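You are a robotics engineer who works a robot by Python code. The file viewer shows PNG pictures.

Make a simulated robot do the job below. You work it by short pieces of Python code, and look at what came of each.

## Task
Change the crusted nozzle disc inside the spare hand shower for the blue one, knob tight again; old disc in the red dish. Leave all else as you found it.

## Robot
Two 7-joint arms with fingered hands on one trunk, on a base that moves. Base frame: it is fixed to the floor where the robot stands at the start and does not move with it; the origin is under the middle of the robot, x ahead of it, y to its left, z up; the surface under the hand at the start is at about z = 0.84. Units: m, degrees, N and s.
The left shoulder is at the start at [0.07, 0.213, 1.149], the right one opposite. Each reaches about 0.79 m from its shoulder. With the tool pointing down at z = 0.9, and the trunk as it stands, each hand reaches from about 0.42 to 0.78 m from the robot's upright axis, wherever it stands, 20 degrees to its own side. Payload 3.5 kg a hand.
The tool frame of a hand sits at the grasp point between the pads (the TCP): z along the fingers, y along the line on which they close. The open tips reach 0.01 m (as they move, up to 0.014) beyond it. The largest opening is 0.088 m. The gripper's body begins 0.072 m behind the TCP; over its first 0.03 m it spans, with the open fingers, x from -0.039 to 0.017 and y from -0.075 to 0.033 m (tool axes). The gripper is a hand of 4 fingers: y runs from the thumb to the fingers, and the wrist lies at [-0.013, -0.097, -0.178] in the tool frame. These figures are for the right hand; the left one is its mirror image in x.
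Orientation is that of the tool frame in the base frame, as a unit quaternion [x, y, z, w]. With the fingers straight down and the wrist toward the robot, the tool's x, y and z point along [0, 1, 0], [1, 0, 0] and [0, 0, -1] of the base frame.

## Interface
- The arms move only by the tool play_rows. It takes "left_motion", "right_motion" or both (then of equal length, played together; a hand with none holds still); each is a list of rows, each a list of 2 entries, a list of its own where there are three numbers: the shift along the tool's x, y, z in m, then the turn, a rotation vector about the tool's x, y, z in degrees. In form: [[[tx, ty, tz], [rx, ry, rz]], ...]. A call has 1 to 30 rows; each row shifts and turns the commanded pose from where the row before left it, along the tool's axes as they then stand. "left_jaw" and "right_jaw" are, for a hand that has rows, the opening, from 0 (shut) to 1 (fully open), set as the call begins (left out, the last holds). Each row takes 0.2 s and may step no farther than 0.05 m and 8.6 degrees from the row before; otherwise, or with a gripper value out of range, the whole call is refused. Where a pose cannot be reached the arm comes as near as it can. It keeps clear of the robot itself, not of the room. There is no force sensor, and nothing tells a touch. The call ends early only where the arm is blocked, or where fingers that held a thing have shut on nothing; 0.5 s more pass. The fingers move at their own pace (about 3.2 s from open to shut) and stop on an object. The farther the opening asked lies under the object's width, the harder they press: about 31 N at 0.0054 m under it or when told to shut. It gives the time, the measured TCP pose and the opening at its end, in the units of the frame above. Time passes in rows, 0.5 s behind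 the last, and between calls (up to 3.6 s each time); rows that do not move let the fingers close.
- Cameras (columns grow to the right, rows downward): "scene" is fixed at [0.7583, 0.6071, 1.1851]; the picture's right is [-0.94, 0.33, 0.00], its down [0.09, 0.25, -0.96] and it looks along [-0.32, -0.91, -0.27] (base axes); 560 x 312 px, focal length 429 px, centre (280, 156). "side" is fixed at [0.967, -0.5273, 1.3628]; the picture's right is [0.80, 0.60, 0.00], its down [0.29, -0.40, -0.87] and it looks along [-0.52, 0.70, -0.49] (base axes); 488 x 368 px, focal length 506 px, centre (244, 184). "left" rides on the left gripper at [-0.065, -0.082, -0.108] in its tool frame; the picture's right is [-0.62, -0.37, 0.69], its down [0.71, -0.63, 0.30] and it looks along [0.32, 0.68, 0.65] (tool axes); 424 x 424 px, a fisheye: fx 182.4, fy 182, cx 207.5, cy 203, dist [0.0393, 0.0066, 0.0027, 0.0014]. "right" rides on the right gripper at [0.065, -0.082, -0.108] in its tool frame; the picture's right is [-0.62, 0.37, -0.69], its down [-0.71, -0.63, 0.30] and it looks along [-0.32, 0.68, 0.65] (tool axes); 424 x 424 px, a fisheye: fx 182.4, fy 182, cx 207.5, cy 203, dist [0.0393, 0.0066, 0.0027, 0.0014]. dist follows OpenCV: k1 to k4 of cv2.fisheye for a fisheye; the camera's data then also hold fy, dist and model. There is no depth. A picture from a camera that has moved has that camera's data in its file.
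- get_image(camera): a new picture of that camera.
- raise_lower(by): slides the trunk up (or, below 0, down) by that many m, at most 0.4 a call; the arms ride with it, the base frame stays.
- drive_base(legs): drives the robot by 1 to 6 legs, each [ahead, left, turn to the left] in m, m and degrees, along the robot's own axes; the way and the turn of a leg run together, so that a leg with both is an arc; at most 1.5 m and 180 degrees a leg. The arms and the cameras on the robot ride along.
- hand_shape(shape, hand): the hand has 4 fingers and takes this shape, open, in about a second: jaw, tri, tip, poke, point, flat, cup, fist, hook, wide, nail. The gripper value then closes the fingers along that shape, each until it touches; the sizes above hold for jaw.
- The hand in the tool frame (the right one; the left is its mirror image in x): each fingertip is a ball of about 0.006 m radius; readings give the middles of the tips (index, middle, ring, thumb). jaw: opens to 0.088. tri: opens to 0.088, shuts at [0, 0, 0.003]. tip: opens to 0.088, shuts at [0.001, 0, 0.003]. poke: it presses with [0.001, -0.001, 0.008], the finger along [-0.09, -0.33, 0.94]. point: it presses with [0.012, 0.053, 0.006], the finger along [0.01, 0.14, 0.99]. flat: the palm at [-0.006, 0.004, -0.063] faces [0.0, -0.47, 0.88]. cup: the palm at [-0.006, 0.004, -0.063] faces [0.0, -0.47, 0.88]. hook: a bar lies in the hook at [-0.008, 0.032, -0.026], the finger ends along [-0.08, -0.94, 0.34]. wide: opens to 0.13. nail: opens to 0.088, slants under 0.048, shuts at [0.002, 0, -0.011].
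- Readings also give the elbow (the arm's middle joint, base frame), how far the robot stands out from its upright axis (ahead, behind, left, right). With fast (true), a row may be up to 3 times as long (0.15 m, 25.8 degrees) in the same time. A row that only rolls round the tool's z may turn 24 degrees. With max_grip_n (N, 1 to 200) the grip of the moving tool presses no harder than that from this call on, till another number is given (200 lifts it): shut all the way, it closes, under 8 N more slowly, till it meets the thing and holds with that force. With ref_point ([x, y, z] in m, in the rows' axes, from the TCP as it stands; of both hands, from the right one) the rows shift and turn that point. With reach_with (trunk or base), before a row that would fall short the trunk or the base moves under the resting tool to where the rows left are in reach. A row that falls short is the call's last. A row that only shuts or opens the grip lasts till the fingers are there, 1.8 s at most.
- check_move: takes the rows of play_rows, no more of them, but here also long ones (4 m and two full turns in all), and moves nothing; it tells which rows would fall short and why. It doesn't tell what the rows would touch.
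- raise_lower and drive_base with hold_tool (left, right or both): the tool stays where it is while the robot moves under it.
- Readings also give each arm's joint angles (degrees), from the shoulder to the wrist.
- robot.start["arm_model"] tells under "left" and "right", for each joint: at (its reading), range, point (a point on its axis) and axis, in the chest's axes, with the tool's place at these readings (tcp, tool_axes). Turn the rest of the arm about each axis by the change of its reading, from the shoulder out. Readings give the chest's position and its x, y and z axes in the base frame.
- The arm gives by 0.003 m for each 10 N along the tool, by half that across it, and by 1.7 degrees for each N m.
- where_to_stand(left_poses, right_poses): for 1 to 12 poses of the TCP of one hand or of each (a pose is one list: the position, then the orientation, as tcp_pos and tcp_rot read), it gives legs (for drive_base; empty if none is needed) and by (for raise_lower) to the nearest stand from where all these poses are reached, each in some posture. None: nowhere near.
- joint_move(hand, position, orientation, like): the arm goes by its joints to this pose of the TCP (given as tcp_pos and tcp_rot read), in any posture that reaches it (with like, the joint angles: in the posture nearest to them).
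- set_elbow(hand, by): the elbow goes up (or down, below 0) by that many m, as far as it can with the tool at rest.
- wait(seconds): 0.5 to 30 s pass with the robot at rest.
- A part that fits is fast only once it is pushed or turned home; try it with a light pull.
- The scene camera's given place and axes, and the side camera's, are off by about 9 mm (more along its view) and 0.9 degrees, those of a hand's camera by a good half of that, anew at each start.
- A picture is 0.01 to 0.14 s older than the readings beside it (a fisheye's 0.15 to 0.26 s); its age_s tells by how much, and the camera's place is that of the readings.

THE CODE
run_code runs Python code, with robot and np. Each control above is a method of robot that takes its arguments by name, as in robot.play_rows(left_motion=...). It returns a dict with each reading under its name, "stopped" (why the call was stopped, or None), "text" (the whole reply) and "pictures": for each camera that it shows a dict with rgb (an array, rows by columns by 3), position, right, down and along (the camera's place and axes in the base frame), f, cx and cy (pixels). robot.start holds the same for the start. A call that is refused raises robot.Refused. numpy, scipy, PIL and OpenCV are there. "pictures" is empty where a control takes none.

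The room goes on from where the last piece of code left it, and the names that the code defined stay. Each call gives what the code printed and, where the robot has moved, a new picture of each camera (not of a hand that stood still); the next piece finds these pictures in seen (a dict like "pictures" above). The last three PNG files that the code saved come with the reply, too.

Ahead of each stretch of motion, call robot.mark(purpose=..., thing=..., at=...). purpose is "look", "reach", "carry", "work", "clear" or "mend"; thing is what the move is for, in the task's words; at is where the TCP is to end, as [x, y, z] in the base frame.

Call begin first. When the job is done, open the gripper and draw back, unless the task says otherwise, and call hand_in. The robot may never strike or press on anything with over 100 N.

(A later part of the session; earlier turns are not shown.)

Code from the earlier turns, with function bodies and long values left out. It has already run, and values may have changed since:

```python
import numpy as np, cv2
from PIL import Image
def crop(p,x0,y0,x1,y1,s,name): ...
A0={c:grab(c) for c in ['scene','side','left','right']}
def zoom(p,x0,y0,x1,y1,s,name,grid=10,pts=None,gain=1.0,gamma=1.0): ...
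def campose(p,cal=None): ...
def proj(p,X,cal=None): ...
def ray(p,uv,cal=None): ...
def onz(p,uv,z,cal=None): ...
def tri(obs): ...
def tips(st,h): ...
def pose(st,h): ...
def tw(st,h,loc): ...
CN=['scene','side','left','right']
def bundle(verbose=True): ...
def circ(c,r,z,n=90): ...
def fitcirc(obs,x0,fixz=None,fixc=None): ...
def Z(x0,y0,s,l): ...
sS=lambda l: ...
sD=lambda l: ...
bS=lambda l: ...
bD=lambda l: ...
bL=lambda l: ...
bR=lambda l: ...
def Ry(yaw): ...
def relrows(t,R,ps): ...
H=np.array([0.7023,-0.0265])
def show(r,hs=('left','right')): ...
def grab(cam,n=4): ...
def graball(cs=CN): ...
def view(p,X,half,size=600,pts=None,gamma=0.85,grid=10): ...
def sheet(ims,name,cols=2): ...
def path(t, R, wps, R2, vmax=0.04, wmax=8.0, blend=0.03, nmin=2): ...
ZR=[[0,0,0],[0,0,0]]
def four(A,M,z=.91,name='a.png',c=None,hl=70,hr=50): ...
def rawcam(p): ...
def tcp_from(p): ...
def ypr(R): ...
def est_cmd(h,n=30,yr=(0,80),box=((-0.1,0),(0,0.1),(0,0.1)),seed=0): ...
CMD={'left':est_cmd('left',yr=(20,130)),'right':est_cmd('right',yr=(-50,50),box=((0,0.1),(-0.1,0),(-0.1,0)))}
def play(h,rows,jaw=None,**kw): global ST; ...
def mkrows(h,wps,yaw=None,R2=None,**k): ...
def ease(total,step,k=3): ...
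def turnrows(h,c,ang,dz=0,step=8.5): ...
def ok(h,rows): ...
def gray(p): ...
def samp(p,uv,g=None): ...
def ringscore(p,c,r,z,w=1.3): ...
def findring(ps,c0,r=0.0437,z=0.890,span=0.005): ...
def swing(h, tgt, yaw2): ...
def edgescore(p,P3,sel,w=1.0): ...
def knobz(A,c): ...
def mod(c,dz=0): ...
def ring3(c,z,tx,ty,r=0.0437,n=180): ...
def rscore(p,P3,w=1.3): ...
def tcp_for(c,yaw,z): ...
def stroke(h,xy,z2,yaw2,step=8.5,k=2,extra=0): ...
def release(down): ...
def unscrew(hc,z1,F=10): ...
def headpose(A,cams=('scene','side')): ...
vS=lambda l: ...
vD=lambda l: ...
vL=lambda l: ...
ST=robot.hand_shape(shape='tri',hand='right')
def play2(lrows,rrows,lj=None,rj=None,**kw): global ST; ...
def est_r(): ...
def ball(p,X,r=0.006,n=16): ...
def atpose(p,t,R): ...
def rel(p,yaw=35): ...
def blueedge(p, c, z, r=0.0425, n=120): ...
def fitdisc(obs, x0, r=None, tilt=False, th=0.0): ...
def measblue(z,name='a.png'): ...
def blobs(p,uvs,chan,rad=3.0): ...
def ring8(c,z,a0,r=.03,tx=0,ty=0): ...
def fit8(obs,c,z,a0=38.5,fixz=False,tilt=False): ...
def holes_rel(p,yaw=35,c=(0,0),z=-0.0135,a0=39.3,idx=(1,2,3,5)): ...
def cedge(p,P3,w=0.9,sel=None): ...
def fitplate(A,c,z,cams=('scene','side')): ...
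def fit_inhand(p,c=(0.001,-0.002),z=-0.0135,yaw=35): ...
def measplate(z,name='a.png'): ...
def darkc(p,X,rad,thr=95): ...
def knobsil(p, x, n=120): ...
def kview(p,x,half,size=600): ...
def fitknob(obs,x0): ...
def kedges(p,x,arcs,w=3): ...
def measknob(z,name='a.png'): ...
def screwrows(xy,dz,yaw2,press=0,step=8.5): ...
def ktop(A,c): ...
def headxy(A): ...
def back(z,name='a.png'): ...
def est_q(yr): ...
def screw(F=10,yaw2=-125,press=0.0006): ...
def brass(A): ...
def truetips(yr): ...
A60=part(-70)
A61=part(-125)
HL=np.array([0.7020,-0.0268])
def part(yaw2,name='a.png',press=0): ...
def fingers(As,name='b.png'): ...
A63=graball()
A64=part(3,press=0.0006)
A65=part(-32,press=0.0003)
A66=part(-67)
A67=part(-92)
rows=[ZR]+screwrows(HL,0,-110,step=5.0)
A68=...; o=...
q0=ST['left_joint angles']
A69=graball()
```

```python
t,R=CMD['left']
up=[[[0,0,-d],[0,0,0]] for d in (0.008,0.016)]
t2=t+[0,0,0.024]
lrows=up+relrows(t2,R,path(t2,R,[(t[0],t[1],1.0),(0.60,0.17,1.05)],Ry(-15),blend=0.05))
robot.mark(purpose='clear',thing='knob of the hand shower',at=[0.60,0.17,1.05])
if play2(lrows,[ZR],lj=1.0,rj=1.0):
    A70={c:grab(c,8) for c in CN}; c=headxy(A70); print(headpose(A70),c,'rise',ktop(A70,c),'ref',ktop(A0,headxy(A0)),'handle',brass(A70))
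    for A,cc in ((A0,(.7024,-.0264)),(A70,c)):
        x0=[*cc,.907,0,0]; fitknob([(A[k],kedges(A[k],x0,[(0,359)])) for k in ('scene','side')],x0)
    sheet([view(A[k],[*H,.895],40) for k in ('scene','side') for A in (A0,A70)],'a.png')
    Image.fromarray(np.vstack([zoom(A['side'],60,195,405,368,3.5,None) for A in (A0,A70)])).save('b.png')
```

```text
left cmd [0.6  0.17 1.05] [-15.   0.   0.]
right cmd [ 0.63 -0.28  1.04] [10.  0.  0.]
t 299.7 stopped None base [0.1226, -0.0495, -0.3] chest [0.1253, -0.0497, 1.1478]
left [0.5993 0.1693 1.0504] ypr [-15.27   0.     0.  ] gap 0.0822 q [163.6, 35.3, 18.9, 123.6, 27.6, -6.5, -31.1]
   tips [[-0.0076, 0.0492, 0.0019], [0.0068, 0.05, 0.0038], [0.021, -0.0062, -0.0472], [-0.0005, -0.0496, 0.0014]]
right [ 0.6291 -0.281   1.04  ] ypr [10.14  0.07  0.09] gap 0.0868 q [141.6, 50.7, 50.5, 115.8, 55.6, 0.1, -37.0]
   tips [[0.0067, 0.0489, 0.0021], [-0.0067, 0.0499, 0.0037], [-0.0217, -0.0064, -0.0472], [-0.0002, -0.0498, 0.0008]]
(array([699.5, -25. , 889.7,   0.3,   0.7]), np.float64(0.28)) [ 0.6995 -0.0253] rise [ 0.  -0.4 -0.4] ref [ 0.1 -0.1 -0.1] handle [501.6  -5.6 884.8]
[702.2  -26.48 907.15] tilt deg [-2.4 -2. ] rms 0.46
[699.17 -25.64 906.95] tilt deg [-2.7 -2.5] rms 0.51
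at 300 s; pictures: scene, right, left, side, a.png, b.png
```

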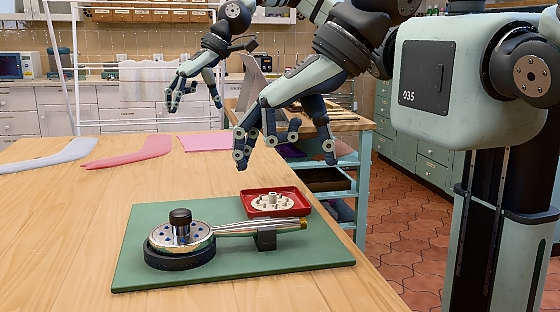

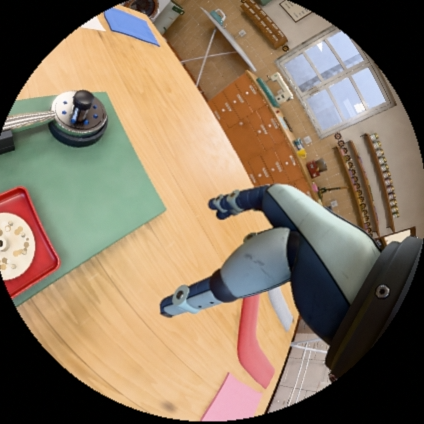

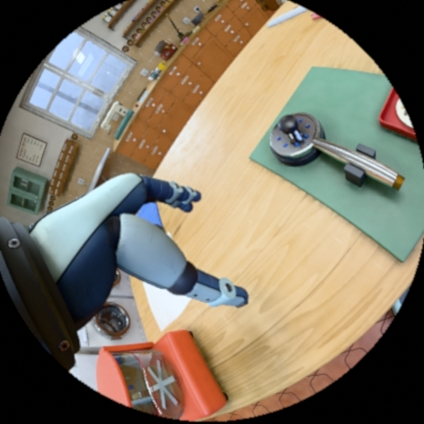

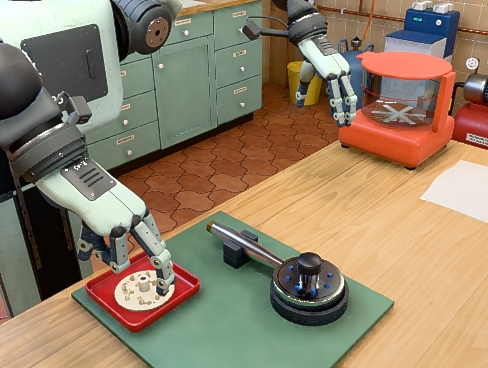

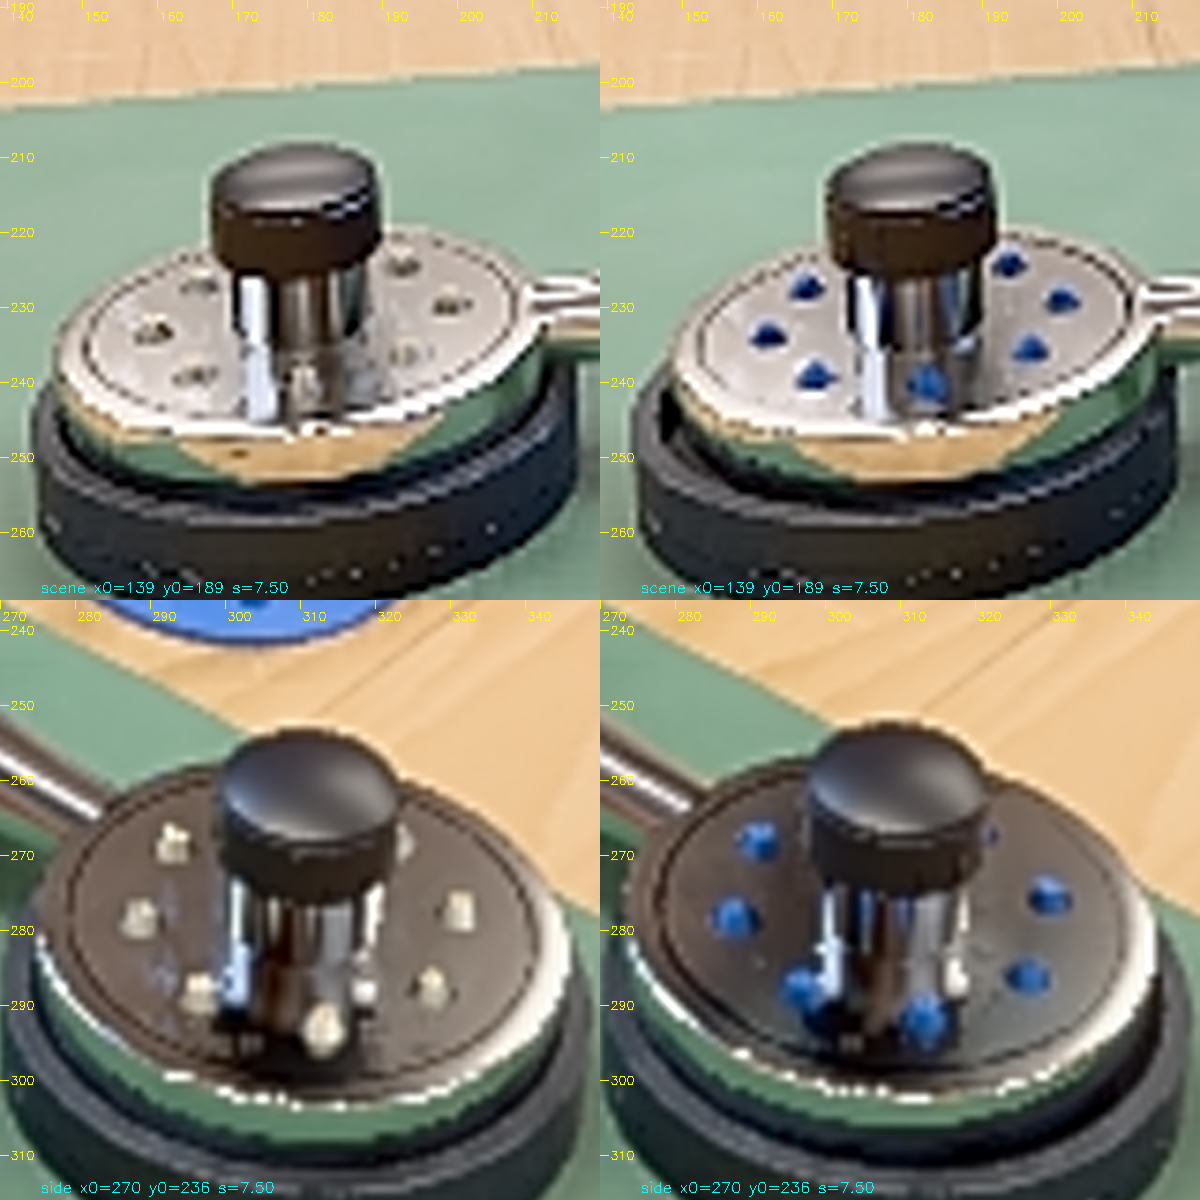

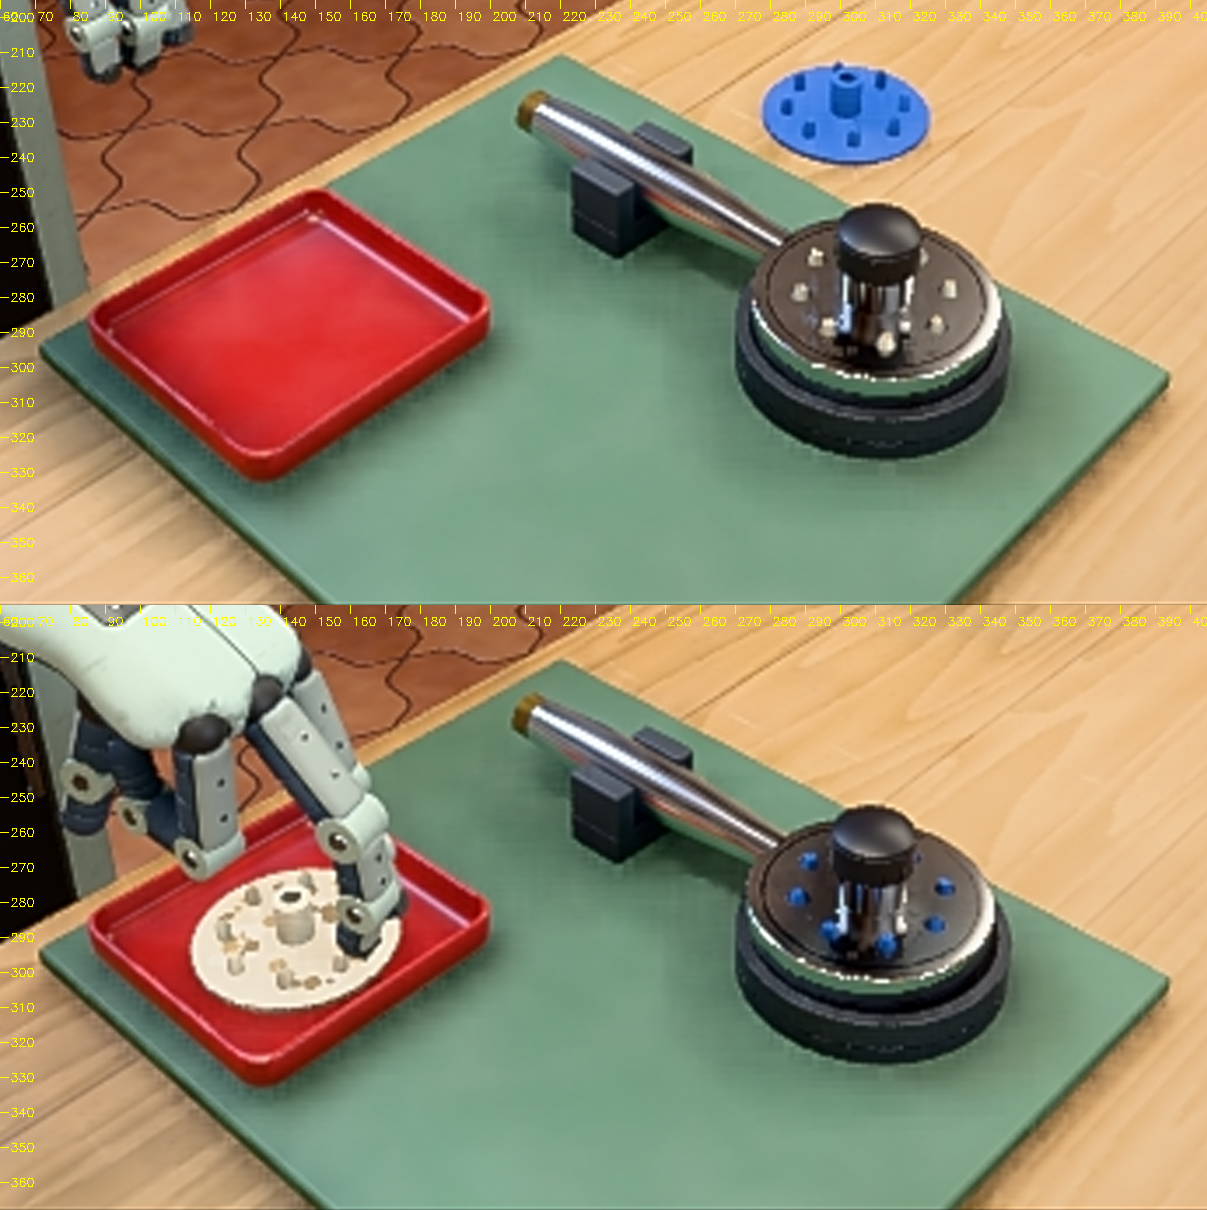

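Request:
hand_in()

```text
Handed in.
```

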